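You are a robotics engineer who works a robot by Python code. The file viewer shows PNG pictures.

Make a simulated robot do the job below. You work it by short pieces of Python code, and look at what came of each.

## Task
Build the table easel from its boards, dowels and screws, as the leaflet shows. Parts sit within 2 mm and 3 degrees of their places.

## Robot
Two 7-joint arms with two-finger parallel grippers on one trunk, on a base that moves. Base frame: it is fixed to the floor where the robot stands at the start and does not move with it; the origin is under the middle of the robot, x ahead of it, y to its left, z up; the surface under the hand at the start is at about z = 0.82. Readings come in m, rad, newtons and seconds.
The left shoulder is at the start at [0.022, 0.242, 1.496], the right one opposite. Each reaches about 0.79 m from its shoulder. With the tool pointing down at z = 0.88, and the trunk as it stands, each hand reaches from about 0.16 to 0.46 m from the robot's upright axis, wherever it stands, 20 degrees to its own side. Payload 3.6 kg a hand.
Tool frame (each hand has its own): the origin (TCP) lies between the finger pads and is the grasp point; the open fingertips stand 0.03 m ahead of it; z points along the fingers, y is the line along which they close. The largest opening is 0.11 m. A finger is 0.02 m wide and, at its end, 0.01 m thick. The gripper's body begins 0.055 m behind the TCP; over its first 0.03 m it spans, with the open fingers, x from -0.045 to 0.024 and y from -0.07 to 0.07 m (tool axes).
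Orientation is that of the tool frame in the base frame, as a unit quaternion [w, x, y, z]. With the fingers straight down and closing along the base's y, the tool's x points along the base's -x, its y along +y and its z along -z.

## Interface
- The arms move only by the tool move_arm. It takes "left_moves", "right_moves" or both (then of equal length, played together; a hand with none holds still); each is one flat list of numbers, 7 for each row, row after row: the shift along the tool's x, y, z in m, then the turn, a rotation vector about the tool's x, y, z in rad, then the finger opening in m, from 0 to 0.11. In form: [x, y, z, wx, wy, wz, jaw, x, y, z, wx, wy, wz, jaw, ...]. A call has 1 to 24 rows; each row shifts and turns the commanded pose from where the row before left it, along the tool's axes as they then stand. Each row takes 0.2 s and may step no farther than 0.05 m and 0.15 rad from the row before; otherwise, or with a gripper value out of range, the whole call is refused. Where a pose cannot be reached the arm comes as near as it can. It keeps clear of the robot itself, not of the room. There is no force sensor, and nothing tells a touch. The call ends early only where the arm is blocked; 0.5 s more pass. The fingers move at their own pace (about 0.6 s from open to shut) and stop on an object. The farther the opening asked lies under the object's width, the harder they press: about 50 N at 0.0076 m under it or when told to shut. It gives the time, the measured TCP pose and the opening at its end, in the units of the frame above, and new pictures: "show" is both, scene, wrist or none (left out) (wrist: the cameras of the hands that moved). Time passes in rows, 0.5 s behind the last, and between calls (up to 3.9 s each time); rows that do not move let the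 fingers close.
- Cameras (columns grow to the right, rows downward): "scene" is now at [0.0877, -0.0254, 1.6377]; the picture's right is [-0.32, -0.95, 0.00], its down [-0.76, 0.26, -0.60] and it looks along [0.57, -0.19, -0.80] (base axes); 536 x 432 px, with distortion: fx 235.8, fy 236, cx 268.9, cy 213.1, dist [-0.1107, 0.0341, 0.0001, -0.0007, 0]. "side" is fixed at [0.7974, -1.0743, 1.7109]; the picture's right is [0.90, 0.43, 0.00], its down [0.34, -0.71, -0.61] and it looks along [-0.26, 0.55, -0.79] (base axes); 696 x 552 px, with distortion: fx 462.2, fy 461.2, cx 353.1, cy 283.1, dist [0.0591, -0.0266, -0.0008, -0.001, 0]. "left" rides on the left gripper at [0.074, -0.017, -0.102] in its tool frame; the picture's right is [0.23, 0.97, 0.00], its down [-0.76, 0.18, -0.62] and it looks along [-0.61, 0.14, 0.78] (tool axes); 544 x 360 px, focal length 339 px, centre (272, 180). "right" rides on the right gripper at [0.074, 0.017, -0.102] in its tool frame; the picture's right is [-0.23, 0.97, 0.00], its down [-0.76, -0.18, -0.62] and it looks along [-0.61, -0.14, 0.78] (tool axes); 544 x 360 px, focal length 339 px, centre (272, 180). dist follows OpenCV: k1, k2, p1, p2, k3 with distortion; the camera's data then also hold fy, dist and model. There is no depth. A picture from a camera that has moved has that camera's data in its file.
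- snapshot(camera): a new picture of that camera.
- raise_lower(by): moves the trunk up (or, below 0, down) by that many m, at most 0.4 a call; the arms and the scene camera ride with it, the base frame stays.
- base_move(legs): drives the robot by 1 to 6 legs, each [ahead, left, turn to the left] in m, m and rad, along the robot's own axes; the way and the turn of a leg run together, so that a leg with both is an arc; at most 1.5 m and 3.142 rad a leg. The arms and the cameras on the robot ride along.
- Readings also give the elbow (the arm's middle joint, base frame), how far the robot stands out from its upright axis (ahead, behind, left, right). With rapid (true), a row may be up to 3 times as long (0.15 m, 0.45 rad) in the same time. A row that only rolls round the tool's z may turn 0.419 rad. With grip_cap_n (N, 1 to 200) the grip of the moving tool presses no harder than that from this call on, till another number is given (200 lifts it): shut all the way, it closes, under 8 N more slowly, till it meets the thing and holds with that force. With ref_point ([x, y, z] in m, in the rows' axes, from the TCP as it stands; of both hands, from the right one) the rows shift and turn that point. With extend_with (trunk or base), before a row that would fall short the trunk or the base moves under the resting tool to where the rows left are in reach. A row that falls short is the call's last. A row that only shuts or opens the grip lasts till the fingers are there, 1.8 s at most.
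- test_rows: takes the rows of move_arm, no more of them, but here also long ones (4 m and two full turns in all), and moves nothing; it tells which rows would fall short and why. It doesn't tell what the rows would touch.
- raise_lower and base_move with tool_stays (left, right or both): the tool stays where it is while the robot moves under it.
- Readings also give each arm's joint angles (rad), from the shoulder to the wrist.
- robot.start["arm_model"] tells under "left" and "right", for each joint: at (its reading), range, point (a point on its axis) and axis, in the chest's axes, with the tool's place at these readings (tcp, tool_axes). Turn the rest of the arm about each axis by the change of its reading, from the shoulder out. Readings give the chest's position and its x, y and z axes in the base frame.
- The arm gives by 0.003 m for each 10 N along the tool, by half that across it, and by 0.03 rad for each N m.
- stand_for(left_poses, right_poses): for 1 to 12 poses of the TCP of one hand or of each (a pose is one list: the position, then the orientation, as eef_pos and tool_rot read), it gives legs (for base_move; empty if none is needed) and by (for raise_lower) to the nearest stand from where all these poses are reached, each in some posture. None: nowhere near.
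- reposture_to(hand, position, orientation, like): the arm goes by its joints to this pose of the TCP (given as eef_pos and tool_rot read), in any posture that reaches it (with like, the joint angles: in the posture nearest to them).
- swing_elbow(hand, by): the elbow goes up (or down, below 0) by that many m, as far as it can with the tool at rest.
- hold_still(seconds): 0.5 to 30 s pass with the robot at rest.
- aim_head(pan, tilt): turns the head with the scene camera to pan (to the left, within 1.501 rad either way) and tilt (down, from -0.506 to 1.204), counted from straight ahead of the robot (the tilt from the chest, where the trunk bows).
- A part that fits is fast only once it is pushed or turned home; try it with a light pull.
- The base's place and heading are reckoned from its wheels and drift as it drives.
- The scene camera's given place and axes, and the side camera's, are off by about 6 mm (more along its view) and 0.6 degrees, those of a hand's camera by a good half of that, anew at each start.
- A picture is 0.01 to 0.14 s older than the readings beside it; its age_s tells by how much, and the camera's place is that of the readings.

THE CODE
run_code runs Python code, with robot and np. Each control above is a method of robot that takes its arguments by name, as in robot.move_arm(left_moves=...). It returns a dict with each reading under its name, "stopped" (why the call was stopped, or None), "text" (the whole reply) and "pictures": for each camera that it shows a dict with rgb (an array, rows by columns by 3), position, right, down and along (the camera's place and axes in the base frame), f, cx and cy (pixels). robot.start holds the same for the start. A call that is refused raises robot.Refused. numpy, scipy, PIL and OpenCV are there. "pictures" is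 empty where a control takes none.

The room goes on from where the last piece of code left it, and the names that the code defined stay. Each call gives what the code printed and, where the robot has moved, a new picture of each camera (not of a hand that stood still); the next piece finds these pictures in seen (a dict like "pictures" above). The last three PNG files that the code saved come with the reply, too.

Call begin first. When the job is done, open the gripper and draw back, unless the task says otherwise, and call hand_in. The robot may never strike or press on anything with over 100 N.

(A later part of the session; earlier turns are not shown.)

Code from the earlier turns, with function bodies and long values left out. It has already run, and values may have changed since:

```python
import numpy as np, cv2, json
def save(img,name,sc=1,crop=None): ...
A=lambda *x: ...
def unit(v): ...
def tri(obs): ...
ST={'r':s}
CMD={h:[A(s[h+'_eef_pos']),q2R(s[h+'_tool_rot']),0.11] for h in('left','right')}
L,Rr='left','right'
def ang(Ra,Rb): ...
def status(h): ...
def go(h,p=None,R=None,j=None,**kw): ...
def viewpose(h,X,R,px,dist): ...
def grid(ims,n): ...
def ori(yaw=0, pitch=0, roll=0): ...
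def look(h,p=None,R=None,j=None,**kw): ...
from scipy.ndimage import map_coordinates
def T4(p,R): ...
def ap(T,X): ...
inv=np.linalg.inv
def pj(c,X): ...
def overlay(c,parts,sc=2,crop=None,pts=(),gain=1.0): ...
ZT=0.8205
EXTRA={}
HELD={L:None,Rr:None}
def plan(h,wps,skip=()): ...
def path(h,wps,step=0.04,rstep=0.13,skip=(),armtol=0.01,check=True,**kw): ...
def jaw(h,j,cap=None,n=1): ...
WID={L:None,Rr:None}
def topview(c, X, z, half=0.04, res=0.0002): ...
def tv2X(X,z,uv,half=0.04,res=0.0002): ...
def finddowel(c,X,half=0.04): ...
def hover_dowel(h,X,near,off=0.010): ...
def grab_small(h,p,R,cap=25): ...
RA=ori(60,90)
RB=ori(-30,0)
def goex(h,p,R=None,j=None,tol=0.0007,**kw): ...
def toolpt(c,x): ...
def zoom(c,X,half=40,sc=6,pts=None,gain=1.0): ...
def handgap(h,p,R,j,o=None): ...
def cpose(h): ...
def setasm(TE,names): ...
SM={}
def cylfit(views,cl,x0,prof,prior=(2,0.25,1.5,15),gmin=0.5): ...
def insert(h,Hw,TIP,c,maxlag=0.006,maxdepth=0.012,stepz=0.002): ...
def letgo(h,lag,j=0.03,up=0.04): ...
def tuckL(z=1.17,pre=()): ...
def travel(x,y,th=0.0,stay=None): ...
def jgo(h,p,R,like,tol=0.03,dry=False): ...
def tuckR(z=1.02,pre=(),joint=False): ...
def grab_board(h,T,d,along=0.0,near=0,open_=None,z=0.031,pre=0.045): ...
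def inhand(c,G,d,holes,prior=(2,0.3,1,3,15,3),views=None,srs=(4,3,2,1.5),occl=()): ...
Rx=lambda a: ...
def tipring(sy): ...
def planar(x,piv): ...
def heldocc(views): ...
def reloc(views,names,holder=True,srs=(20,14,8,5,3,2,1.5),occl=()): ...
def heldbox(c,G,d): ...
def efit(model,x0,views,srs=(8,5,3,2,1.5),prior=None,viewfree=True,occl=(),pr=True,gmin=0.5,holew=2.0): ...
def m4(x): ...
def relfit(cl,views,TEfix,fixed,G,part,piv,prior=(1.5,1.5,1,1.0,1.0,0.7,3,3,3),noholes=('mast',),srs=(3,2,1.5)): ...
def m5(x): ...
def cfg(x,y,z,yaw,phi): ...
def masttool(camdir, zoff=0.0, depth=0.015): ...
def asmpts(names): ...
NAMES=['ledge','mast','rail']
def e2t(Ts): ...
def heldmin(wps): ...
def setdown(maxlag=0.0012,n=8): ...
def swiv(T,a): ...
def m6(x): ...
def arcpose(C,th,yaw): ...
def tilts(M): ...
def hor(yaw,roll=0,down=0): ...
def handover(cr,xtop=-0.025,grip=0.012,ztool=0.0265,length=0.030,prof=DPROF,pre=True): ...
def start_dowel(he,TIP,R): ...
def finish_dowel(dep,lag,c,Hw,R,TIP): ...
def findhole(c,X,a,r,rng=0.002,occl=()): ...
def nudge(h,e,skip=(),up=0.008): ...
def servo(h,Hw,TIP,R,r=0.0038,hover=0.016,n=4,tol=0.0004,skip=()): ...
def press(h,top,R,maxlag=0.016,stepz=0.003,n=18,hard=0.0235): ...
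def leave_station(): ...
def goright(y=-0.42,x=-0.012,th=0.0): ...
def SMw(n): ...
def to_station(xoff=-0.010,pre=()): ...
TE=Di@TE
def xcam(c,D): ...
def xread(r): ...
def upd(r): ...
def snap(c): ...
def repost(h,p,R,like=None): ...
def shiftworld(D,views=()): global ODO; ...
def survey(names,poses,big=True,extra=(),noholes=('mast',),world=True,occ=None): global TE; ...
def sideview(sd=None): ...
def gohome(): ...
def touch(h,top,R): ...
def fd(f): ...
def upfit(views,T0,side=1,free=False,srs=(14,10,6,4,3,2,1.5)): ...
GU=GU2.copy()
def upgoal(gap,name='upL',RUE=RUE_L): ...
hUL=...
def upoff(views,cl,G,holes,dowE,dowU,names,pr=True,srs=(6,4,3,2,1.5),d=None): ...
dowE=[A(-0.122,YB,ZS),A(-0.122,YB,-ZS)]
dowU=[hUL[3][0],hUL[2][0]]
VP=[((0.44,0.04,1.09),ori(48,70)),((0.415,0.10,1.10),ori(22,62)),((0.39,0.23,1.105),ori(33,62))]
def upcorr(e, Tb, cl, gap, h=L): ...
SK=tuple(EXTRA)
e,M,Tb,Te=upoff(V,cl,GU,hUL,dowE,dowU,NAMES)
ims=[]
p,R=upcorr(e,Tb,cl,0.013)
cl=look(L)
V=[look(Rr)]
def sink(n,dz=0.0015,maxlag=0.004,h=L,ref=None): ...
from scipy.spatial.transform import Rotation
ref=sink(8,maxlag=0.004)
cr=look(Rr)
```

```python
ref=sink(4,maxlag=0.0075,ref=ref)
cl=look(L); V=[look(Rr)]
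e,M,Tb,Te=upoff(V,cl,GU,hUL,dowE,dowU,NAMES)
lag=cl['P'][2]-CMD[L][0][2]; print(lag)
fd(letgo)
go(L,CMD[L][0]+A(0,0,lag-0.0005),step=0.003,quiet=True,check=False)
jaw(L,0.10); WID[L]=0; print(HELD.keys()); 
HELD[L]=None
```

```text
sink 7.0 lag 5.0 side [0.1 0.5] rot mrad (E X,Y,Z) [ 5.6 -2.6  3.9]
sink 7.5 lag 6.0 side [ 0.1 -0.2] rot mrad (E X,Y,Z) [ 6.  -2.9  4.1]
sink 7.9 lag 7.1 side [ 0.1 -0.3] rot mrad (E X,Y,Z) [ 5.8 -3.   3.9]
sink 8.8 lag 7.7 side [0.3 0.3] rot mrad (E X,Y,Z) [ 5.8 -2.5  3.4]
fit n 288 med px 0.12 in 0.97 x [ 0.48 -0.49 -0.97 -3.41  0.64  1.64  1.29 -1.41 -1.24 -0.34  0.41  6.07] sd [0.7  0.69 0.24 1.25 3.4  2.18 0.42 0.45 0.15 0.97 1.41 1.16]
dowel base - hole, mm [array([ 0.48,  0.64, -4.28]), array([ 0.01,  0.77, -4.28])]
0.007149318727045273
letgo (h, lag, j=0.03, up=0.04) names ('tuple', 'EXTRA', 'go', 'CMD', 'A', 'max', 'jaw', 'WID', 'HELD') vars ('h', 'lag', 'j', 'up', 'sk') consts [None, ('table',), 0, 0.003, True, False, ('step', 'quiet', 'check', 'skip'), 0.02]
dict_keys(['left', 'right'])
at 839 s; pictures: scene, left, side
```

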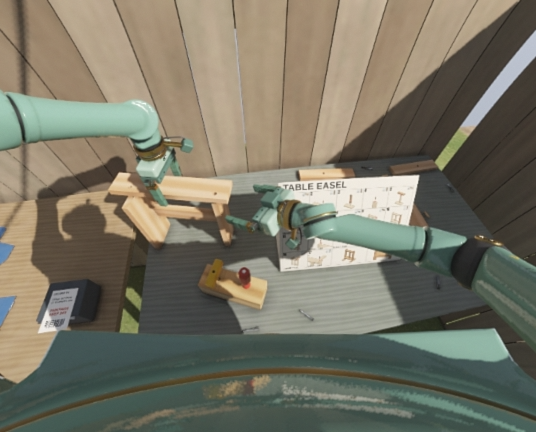

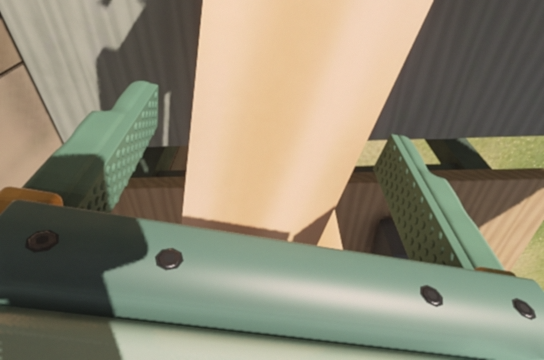

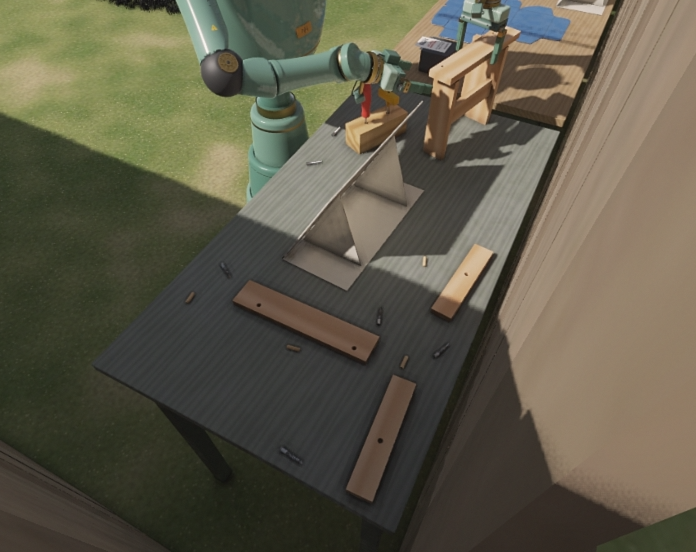

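```python
go(L,CMD[L][0]+A(0,0,0.05),step=0.02,quiet=True,skip=SK)
jaw(L,0.0)
NAMES=['ledge','mast','rail','upL']
setasm(TE,NAMES); SK=tuple(EXTRA)
Rp=ori(74,0)
top=ap(TE,A(-0.140,0.003,0.0))+A(0,0,0.004)
press(L,top,Rp,maxlag=0.018,stepz=0.003)
cr=look(Rr)
ims=[zoom(cr,ap(TE,a),half=30,sc=7) for a in dowE]
save(grid(ims,2),'a.png')
```

```text
(sink, lag) mm [(2.1, -0.4), (0.0, 0.5), (0.2, 3.7), (0.2, 6.7), (-1.0, 8.5), (-2.0, 10.5), (-3.7, 11.9), (-3.7, 14.8), (-4.2, 17.3), (-4.5, 20.0)] side [ 1.1 -0.6]
at 850 s; pictures: scene, left, side, a.png
```

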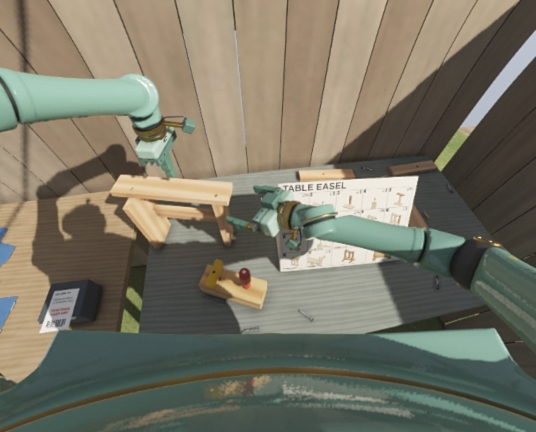

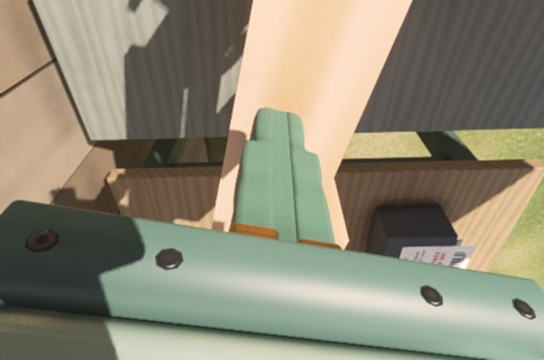

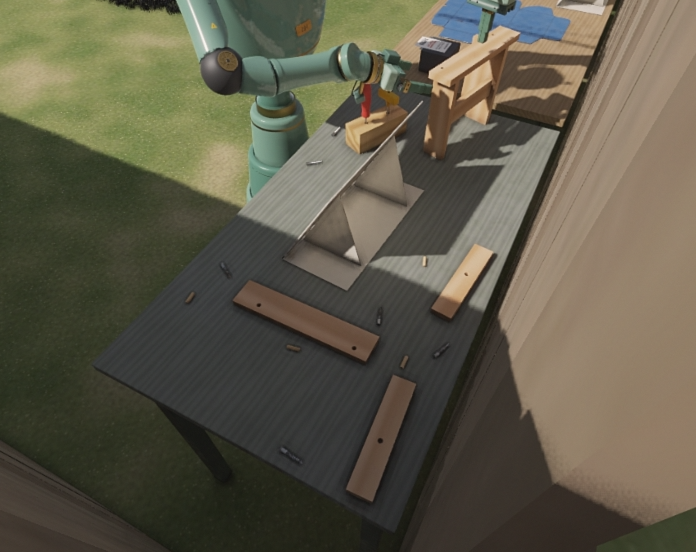

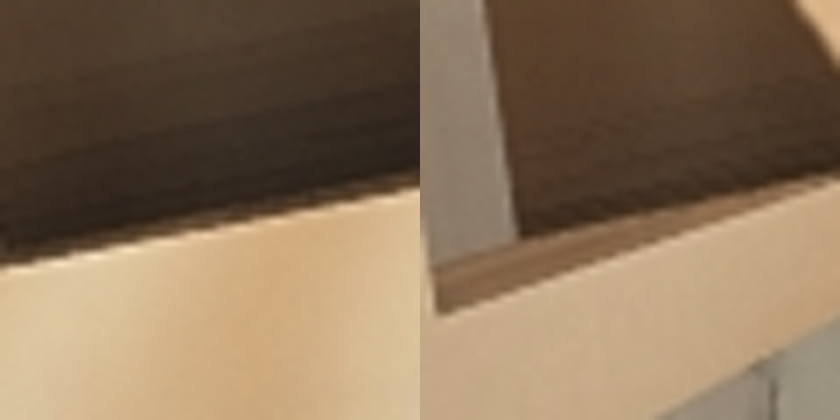

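```python
path(L,[(CMD[L][0]+A(0,0,0.05),None),((0.52,0.27,1.20),ori(-16,0))],quiet=True)
wps=[((0.35,-0.06,1.12),ori(40,55)),((0.27,-0.12,1.04),ori(25,10)),((0.20,-0.11,0.95),ori(25,0))]
plan(Rr,wps)
path(Rr,wps,quiet=True)
c=look(Rr); status(Rr)
print(SM)
X=A(0.205,-0.081,ZT+0.004)
im=topview(c,X,ZT+0.004,half=0.05,res=0.0002)
save(im,'a.png',2)
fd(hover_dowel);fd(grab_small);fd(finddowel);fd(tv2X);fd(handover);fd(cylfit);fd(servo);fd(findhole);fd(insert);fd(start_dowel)
```

```text
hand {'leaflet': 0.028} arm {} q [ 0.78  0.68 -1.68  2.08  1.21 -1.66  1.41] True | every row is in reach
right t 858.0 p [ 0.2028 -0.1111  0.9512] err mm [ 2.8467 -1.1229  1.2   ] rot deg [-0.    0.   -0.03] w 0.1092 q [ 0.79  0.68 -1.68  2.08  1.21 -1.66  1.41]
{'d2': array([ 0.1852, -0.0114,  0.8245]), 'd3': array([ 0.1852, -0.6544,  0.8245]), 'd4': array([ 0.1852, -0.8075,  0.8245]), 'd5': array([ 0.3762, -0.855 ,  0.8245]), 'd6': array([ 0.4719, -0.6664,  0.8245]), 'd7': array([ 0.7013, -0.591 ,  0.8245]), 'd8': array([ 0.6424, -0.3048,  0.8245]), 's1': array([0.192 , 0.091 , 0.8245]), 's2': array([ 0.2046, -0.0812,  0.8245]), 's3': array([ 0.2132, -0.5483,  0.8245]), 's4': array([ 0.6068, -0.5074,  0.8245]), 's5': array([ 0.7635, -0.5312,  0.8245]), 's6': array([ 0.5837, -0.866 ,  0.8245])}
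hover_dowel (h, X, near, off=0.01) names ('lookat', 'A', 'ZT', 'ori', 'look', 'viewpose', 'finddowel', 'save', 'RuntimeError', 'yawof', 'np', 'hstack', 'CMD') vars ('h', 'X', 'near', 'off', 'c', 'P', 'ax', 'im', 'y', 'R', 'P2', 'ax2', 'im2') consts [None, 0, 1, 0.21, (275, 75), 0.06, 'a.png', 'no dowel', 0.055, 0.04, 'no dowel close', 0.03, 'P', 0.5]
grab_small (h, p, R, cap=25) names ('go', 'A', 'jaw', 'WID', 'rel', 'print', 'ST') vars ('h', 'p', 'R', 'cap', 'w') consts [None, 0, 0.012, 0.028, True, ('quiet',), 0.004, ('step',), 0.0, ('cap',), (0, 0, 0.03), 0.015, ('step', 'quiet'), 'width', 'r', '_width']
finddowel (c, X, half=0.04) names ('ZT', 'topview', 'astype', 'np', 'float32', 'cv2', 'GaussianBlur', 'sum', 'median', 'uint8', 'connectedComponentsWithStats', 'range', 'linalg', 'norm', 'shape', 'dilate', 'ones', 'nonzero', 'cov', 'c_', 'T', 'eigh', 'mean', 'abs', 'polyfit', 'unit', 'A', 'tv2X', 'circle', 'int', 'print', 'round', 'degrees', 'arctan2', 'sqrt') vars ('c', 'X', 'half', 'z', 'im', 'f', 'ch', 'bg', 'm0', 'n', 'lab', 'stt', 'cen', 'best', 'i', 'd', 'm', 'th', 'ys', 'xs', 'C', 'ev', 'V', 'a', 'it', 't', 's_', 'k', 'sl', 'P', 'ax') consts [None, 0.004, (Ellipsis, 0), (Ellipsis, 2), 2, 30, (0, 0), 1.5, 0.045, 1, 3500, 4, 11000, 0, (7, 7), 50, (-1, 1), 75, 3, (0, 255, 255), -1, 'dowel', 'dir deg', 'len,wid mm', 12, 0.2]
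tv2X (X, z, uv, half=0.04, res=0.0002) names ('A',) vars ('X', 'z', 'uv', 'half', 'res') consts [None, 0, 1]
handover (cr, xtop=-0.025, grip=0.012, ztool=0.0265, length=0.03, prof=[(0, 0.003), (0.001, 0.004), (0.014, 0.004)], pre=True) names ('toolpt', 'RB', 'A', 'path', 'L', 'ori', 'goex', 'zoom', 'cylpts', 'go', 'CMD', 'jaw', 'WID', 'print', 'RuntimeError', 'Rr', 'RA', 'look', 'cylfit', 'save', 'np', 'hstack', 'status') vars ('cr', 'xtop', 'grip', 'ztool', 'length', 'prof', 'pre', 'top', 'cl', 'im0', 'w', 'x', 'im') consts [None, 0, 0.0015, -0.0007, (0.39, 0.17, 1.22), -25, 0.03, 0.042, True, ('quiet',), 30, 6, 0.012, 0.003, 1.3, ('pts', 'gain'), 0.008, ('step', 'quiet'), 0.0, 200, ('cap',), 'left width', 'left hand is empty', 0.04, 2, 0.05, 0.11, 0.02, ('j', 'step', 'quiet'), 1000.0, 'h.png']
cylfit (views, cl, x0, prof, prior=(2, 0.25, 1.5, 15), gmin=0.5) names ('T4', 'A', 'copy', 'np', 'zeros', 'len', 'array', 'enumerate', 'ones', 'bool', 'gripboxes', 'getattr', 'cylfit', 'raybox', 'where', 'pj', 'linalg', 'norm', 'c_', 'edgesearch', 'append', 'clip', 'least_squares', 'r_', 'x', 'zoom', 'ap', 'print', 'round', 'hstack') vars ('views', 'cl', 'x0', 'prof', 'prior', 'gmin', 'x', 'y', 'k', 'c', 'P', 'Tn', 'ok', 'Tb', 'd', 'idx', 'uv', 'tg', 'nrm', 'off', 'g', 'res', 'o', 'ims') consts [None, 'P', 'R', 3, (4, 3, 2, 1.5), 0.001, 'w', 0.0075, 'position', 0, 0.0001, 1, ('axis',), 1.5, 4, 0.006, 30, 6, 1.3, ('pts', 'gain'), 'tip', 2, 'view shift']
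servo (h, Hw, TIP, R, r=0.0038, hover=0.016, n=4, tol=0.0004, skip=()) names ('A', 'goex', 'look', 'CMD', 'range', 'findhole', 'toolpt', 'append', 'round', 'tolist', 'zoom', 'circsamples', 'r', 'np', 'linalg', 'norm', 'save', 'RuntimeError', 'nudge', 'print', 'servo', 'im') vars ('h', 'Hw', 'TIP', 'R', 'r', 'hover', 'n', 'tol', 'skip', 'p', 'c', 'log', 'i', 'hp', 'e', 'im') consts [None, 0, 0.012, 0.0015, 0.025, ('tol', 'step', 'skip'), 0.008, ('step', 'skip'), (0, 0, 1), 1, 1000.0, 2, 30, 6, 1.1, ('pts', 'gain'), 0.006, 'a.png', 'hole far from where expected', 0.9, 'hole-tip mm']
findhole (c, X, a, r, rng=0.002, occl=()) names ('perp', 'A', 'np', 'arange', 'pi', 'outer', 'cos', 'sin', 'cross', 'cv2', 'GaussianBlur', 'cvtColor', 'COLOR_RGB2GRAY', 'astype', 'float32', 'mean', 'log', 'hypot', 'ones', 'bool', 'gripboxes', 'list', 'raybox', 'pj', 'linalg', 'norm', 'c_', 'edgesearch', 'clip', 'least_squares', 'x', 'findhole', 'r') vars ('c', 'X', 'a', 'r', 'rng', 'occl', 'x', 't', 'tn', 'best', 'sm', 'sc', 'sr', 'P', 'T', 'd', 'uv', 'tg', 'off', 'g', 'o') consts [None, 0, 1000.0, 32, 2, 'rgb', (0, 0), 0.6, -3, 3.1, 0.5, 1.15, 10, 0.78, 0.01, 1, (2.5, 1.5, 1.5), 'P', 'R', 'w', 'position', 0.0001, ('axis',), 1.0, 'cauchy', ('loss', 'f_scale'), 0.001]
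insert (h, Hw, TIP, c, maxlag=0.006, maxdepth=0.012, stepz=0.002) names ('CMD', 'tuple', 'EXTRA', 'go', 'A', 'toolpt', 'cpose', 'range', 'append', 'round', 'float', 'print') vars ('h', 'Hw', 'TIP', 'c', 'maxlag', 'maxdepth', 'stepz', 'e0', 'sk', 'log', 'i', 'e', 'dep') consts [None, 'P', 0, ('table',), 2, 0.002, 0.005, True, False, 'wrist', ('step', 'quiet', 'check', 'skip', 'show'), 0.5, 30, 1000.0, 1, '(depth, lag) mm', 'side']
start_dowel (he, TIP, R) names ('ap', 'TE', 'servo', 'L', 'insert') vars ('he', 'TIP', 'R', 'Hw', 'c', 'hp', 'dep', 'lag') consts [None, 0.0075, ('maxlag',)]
at 858 s; pictures: scene, right, left, side, a.png
```

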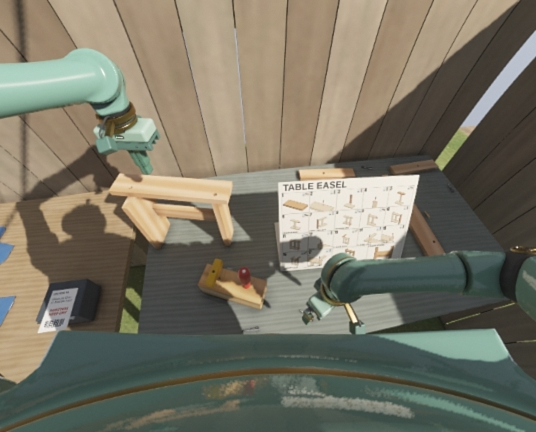

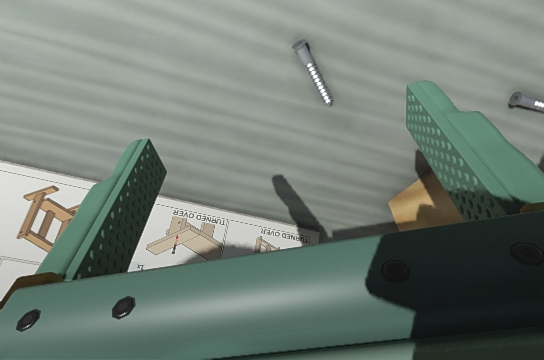

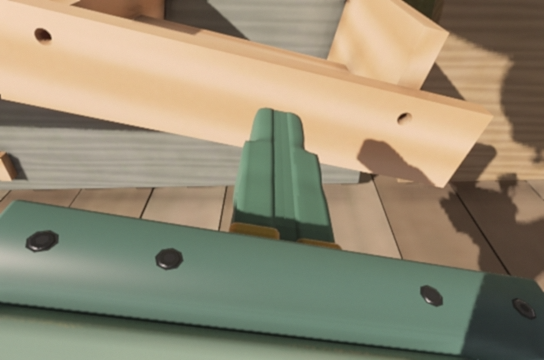

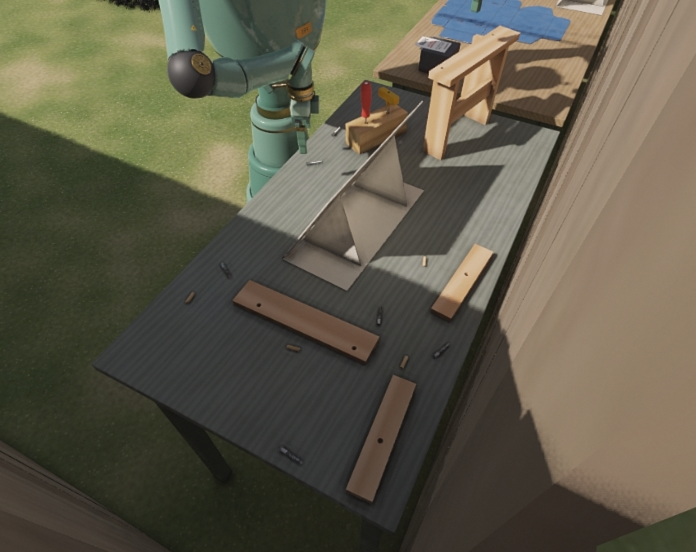

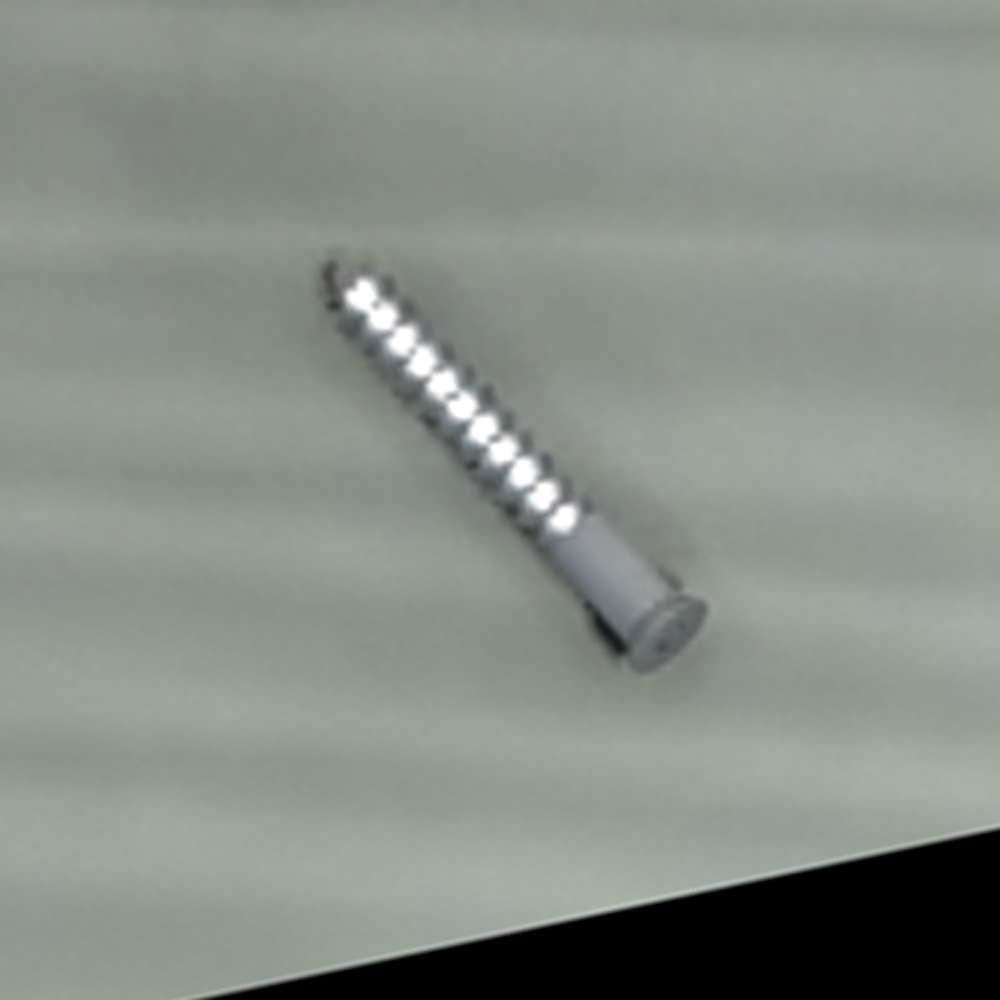

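```python
def scr(X,head,tip,half=0.05,sc=2):
    H=tv2X(X,ZT+0.0045,A(*head)/sc,half=half); T_=tv2X(X,ZT+0.0045,A(*tip)/sc,half=half)
    d=unit(T_-H); yaw=np.degrees(np.arctan2(d[1],d[0]))
    print('head',H,'tip',T_,'len',round(np.linalg.norm(T_-H)*1e3,1),'dir',round(yaw,1))
    return H,d,yaw
H,d,ydir=scr(X,(668,635),(337,272))
Rs=ori(ydir-180,0); M_=H+0.025*d
wps=[((0.20,-0.10,0.95),ori(-55,0),0.05),((M_[0],M_[1],0.93),Rs),((M_[0],M_[1],0.885),Rs)]
plan(Rr,wps)
path(Rr,wps,quiet=True)
c=look(Rr); status(Rr)
X=A(M_[0],M_[1],ZT+0.0045)
save(topview(c,X,X[2],half=0.05),'a.png',2)
```

```text
head [ 0.1915 -0.0978  0.825 ] tip [ 0.2278 -0.0647  0.825 ] len 49.1 dir 42.4
hand {} arm {} q [-0.3  -0.24 -0.23  1.81  0.3  -1.88  2.98] True | right hand would fall short: row 4, 5 (row 4: the arm would meet the robot's body; short by 0.007 m and 0.349 rad; another posture of the arm reaches the last pose; with extend_with the robot looks for a place from which the rows are in reach)
Traceback (most recent call last):
  File "code128", line 10, in <module>
    path(Rr,wps,quiet=True)
    ~~~~^^^^^^^^^^^^^^^^^^^
  File "code31", line 29, in path
    if 'every row' not in tx: raise RuntimeError(tx)
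                              ^^^^^^^^^^^^^^^^^^^^^^
RuntimeError: right hand would fall short: row 4, 5 (row 4: the arm would meet the robot's body; short by 0.007 m and 0.349 rad; another posture of the arm reaches the last pose; with extend_with the robot looks for a place from which the rows are in reach)
at 858 s; pictures: scene, side
```

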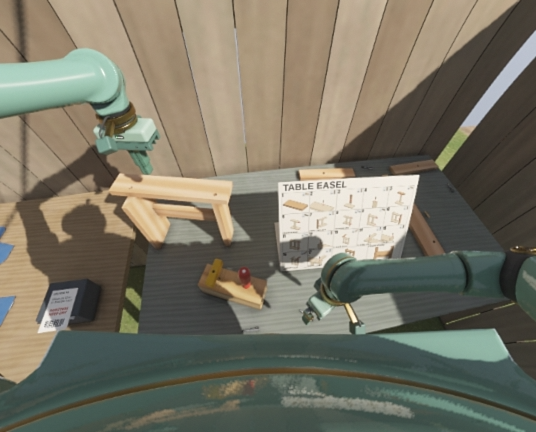

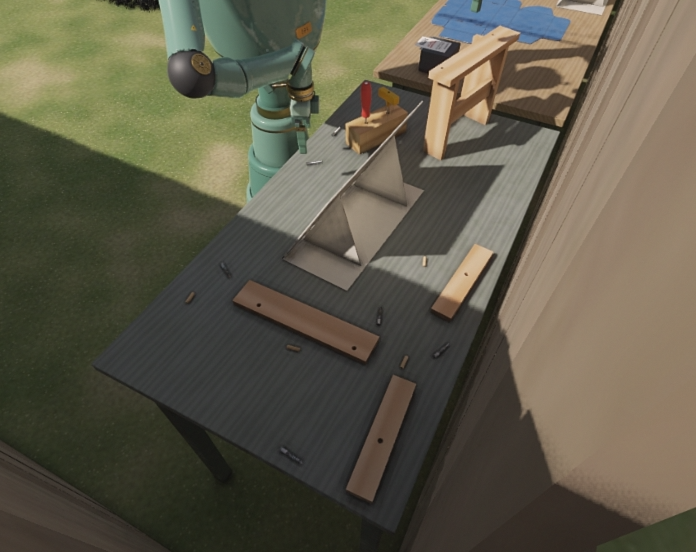

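```python
for pt in [(0.235,-0.10,0.92),(0.22,-0.10,0.89),(0.25,-0.09,0.95)]:
    wps=[(pt,ori(25,0),0.04),(pt,ori(-55,0)),(pt,Rs),((M_[0],M_[1],0.885),Rs)]
    plan(Rr,wps)
print(robot.start['arm_model']['right'].keys() if isinstance(robot.start['arm_model']['right'],dict) else robot.start['arm_model']['right'])
```

```text
hand {} arm {} q [-0.3  -0.24 -0.23  1.81  0.3  -1.87  2.98] True | right hand would fall short: row 5, 6 (row 5: the arm would meet the robot's body; short by 0.0 m and 0.279 rad; another posture of the arm reaches the last pose; with extend_with the robot looks for a place from which the rows are in reach)
hand {} arm {} q [-0.3  -0.24 -0.23  1.81  0.3  -1.87  2.98] True | right hand would fall short: row 5, 6 (row 5: the arm would meet the robot's body; short by 0.0 m and 0.175 rad; another posture of the arm reaches the last pose; with extend_with the robot looks for a place from which the rows are in reach)
hand {} arm {} q [-0.3  -0.24 -0.23  1.81  0.3  -1.88  2.98] False | right hand would fall short: row 5, 6 (row 5: the arm would meet the robot's body; short by 0.001 m and 0.454 rad; another posture of the arm reaches the last pose; with extend_with the robot looks for a place from which the rows are in reach)
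dict_keys(['at', 'range', 'point', 'axis', 'slides', 'tcp', 'tool_axes'])
at 858 s; pictures: scene, side
```

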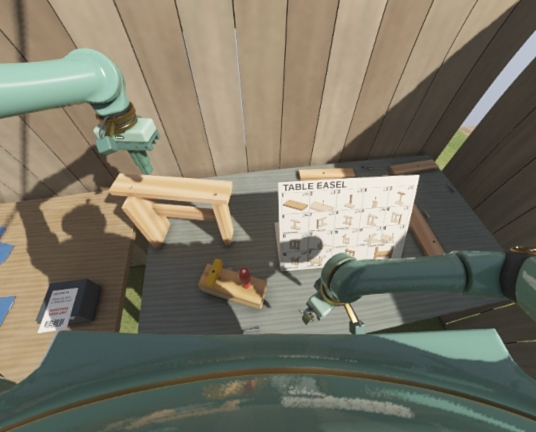

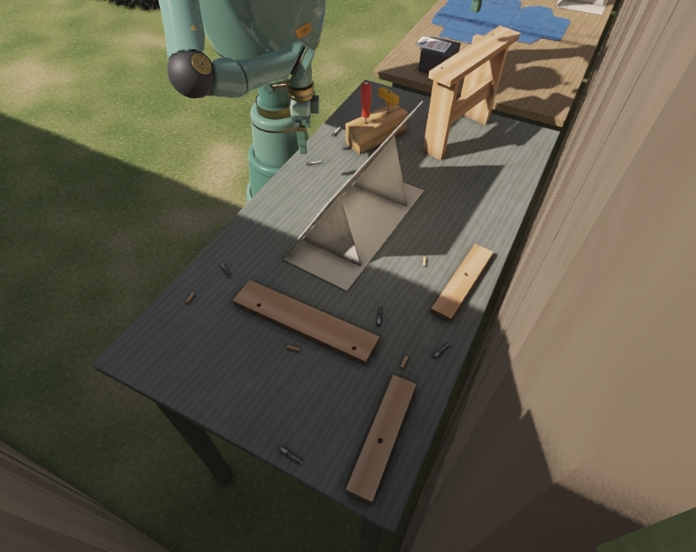

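```python
pt=(0.20,-0.10,0.94)
wps=[(pt,ori(90,0),0.04),(pt,ori(155,0)),(pt,Rs),((M_[0],M_[1],0.885),Rs)]
plan(Rr,wps)
path(Rr,wps,quiet=True)
c=look(Rr); status(Rr)
X=A(M_[0],M_[1],ZT+0.0045)
save(topview(c,X,X[2],half=0.05),'a.png',2)
```

```text
hand {} arm {} q [ 1.07  0.4  -2.17  1.81  1.12 -1.2  -1.92] True | every row is in reach
right t 866.1 p [ 0.2102 -0.0815  0.8845] err mm [ 0.2224 -0.529  -0.5   ] rot deg [-0.08  0.22 -0.01] w 0.04 q [ 1.07  0.4  -2.17  1.81  1.12 -1.2  -1.93]
at 866 s; pictures: scene, right, side, a.png
```

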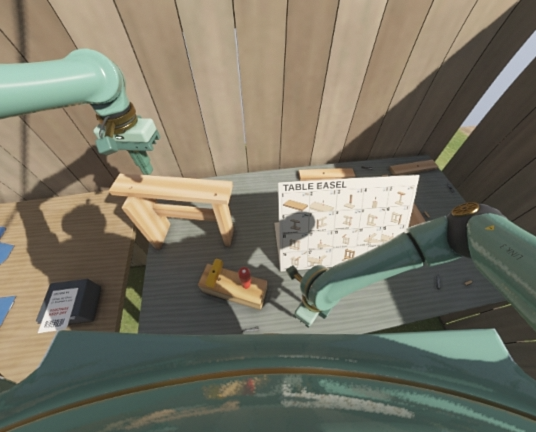

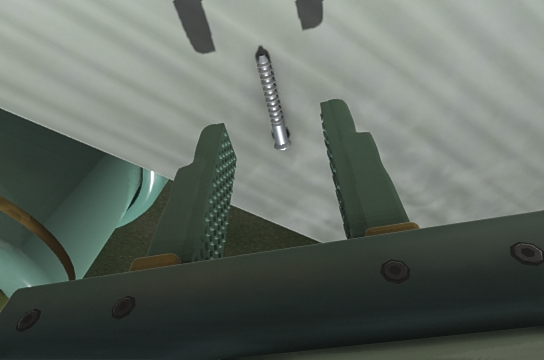

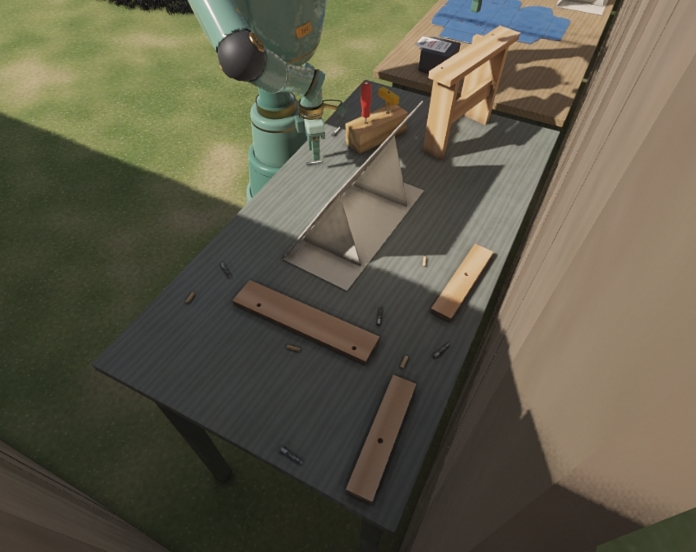

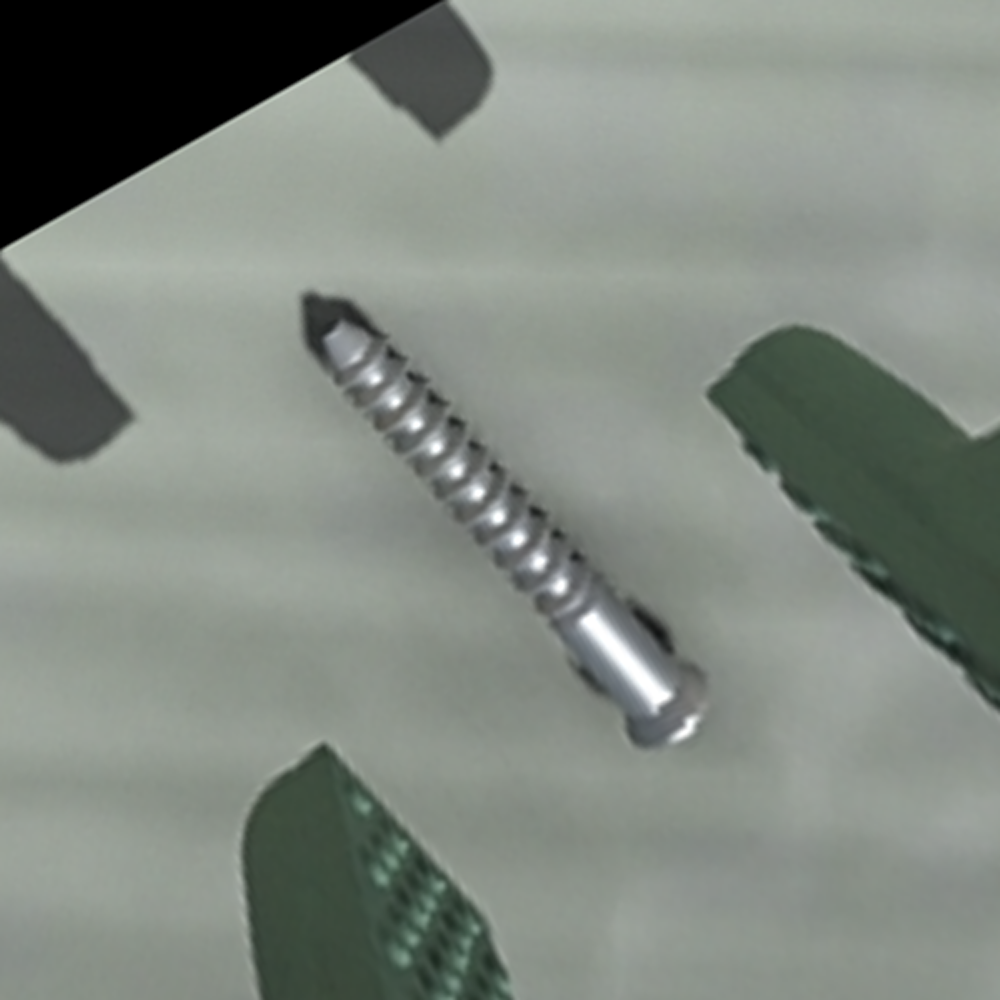

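```python
H,d,ydir=scr(X,(668,710),(335,333))
Rs=ori(ydir-180,0); M_=H+0.0255*d
e0=CMD[Rr][0]-c['P']
p=A(M_[0],M_[1],ZT+0.0308)+0.5*e0
grab_small(Rr,p,Rs)
c=look(Rr); status(Rr)
save(c['rgb'],'a.png',3,crop=(180,20,400,220))
```

```text
head [ 0.189  -0.0978  0.825 ] tip [ 0.2267 -0.0645  0.825 ] len 50.3 dir 41.5
right t 867.8 p [ 0.2085 -0.0803  0.8524] err mm [0.7071 0.4367 1.0127] rot deg [-0.04  0.11 -0.08] w 0.0279 q [ 0.99  0.36 -2.18  1.68  1.07 -1.13 -1.96]
width 0.0056 0.0056
right t 870.8 p [ 0.2078 -0.0811  0.8821] err mm [-0.0232 -0.3357  0.7127] rot deg [-0.04  0.11 -0.08] w 0.0056 q [ 1.06  0.4  -2.17  1.8   1.11 -1.2  -1.92]
at 871 s; pictures: scene, right, side, a.png
```

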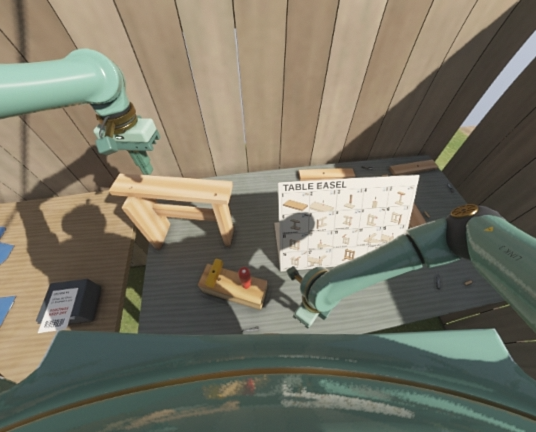

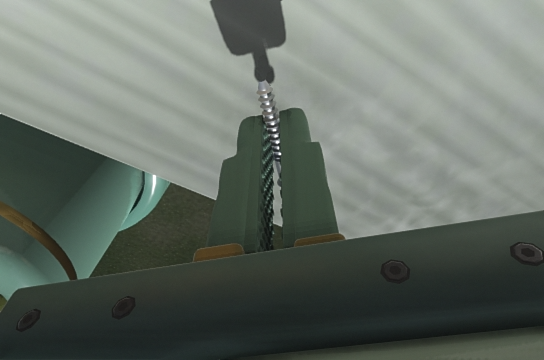

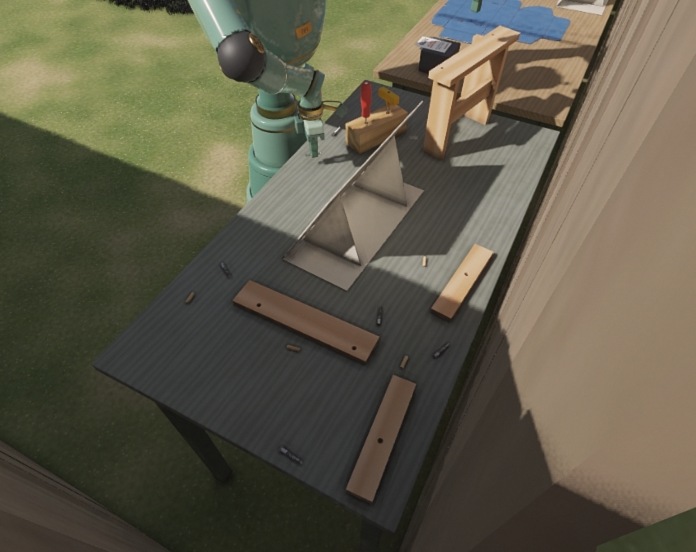

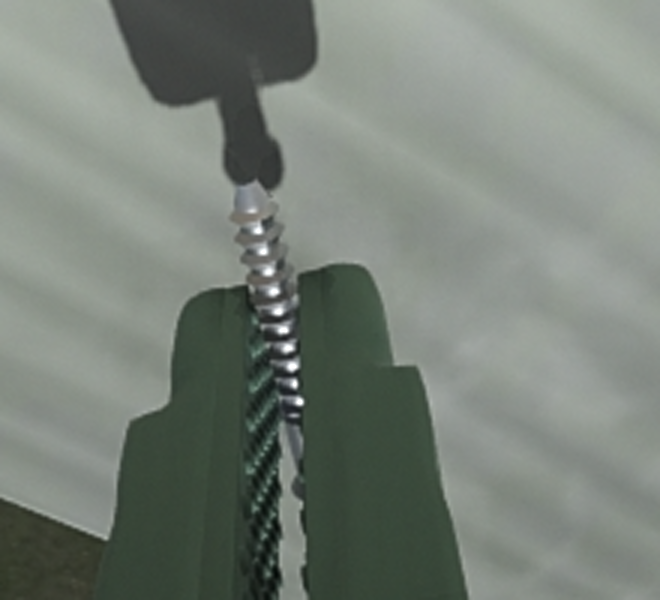

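```python
pt=(0.21,-0.10,0.94)
pre=[(pt,Rs),(pt,ori(155,0)),(pt,ori(90,0)),((0.23,-0.14,0.98),ori(35,0))]
cr=to_station(pre=pre); status(Rr)
top=toolpt(cr,A(-0.0255,0,0.0262))
print(top)
pv=viewpose(L,top,ori(-30,-12),(275,70),0.16)
print(pv, handgap(L,pv,ori(-30,-12),0.03))
```

```text
right t 881.1 p [ 0.3389 -0.0039  1.1293] err mm [ 2.1347 -0.9415 -0.7   ] rot deg [0.1  0.15 0.09] w 0.0056 q [ 0.71  0.78 -1.48  1.96  0.79  0.29 -0.15]
[0.352  0.0189 1.1547]
[0.3793 0.0078 1.1963] 0.025835882167342637
at 881 s; pictures: scene, right, side
```

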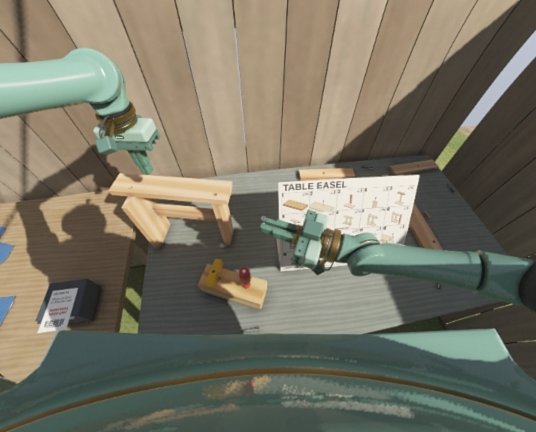

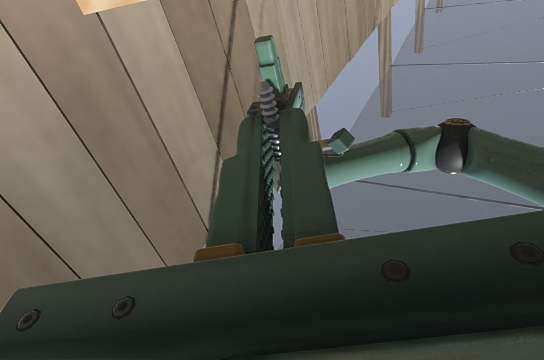

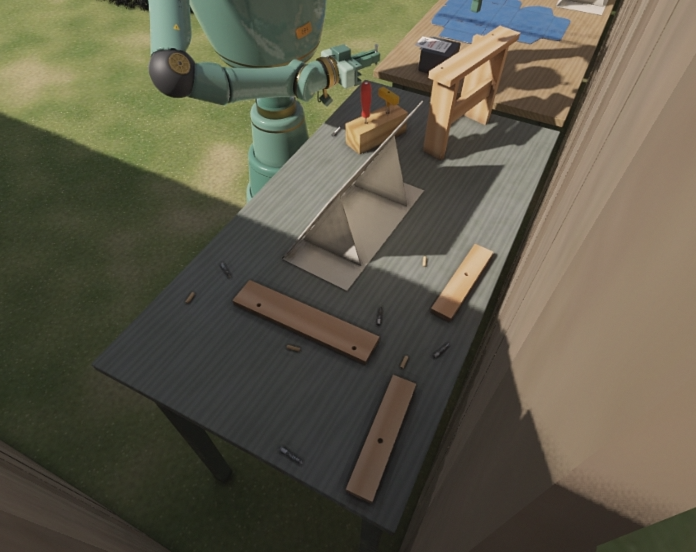

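```python
path(L,[((0.42,0.15,1.22),ori(-25,0),0.03),(pv+A(0,0,0.02),ori(-30,-12)),(pv+A(0,0,0.005),ori(-30,-12))],quiet=True)
c1=look(L)
c2=look(L,top+A(0,0,0.042),RB)
cr=look(Rr)
SP=[toolpt(cr,A(-0.0255+t,0,0.0262)) for t in (0,0.0125,0.025,0.05)]
save(grid([zoom(c1,top-A(0,0,0.008),half=35,sc=8,pts=np.array(SP),gain=1.2),zoom(c2,top-A(0,0,0.008),half=35,sc=8,pts=np.array(SP),gain=1.2)],2),'a.png')
save(zoom(c1,top,half=16,sc=24,gain=1.2),'b.png')
```

```text
at 886 s; pictures: scene, right, left, side, a.png, b.png
```

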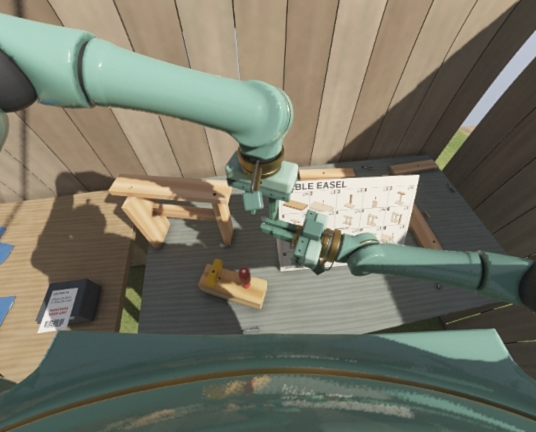

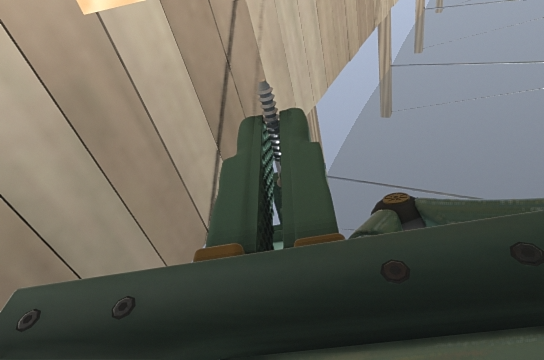

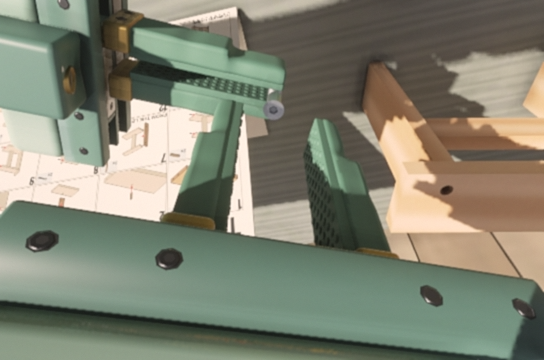

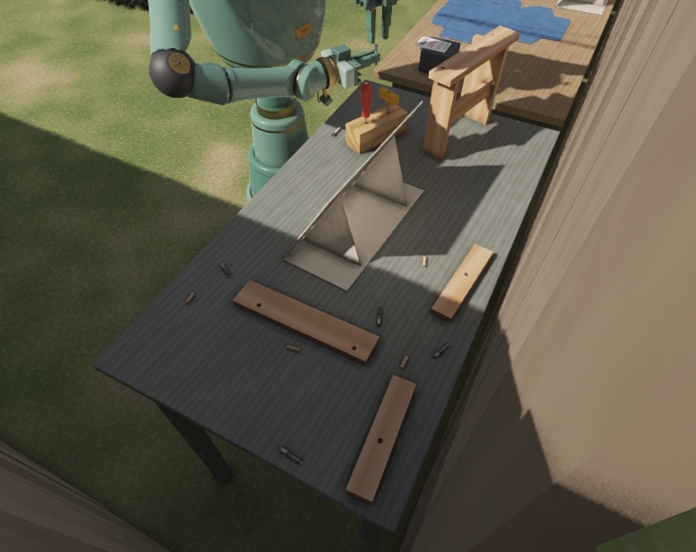

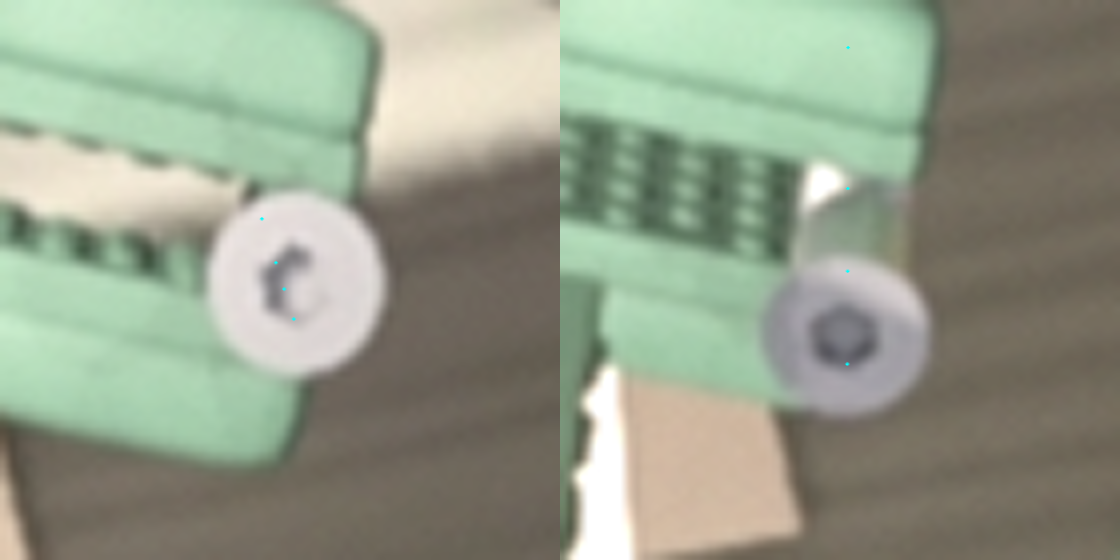

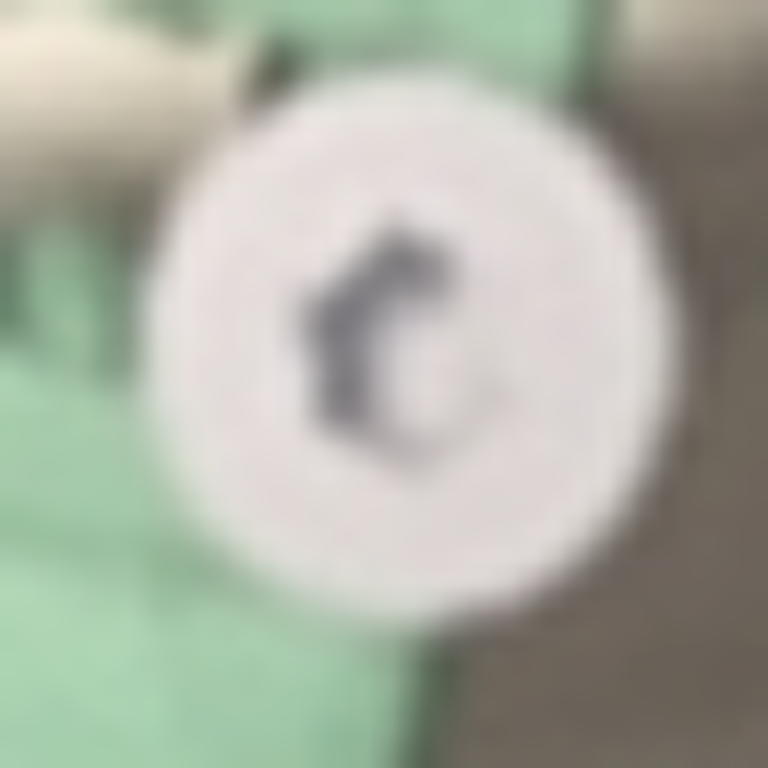

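```python
def gray(c,s=0.6):
    return cv2.GaussianBlur(c['rgb'].astype(np.float32),(0,0),s)
def samp(im,uv):
    uv=np.asarray(uv,float).reshape(-1,2)
    return np.stack([map_coordinates(im[...,k],[uv[:,1],uv[:,0]],order=1,mode='nearest') for k in range(3)],1)
def findcirc(c,X,a=A(0,0,1.),r=0.005,rng=0.003,dr=0.0006,mask=None,stepm=0.00025):
    im=np.log(gray(c)+15)
    u=unit(np.cross(a,A(0.3,1,0.1))); v=np.cross(a,u)
    t=np.arange(36)*np.pi/18
    D=np.outer(np.cos(t),u)+np.outer(np.sin(t),v)
    if mask is not None: D=D[mask(X+r*D)]
    def score(x):
        C=X+x[0]*u+x[1]*v
        g=np.linalg.norm(samp(im,pj(c,C+(r+dr)*D))-samp(im,pj(c,C+(r-dr)*D)),axis=1)
        return np.mean(np.sqrt(g))
    best=max(((score((i,j)),i,j) for i in np.arange(-rng,rng+1e-9,0.0005) for j in np.arange(-rng,rng+1e-9,0.0005)))
    best=max(((score((best[1]+i,best[2]+j)),best[1]+i,best[2]+j) for i in np.arange(-0.0005,0.00051,0.0001) for j in np.arange(-0.0005,0.00051,0.0001)))
    return X+best[1]*u+best[2]*v
def ring(X,r,a=A(0,0,1.),n=24):
    u=unit(np.cross(a,A(0.3,1,0.1))); v=np.cross(a,u); t=np.arange(n)*2*np.pi/n
    return X+r*(np.outer(np.cos(t),u)+np.outer(np.sin(t),v))
h1=findcirc(c1,top,rng=0.004); h2=findcirc(c2,top,rng=0.004)
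print((h1-top)*1e3,(h2-top)*1e3)
Ht=tri([(c1,pj(c1,h1[None])[0]),(c2,pj(c2,h2[None])[0])]); print(Ht)
save(grid([zoom(c1,h1,half=18,sc=14,pts=ring(h1,0.005)),zoom(c2,h2,half=18,sc=14,pts=ring(h2,0.005))],2),'a.png')
print(c2['R'].T@(h2-c2['P'])*1e3)
```

```text
[-1.1494  0.3448  0.    ] [-0.9482 -0.0287  0.    ]
(array([0.3507, 0.0192, 1.1556]), [0.0001, 0.0001])
[ 3.0298 -0.8184 42.1786]
at 886 s; pictures: a.png
```

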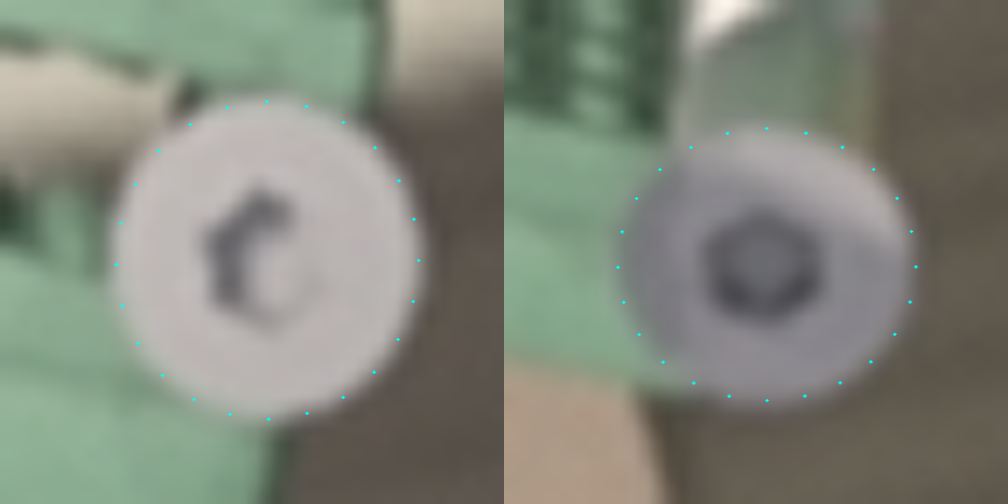

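```python
def take_screw(Ht,cap=30):
    cl=goex(L,Ht+A(0,0,0.040),RB)
    go(L,CMD[L][0]-A(0,0,0.0215),step=0.008,quiet=True)
    cl=look(L)
    print('head in tool',np.round(cl['R'].T@(Ht-cl['P'])*1e3,1))
    w=jaw(L,0.0,cap=cap); 
    w=ST['r']['left_width']; print('left width',w)
    if w<0.004: raise RuntimeError('left empty')
    WID[L]=w
    jaw(Rr,0.04); WID[Rr]=0
    go(Rr,CMD[Rr][0]-0.04*RA[:,2],j=0.11,step=0.02,quiet=True,check=False)
    return look(L),look(Rr)
cl,cr=take_screw(Ht[0])
status(L);status(Rr)
SPt=np.array([toolpt(cl,A(0,0,0.0185+t)) for t in (0,0.0125,0.025,0.0375,0.05)])
save(grid([zoom(cl,SPt[3],half=35,sc=8,pts=SPt,gain=1.2),zoom(cr,SPt[2],half=70,sc=4,pts=SPt,gain=1.2)],2),'a.png')
```

```text
head in tool [ 0.2  0.1 17.9]
left width 0.0088
left t 893.3 p [0.3508 0.0195 1.1736] err mm [ 0.1204  0.312  -0.4997] rot deg [-0.3   0.21  0.13] w 0.0088 q [ 1.8   0.24 -1.93  1.86  2.1  -1.44  1.64]
right t 893.3 p [ 0.3183 -0.0381  1.1299] err mm [ 1.5988 -0.5337 -0.1   ] rot deg [ 0.1   0.15 -0.05] w 0.1097 q [ 0.73  0.9  -1.54  2.01  0.72  0.38 -0.12]
at 893 s; pictures: scene, right, left, side, a.png
```

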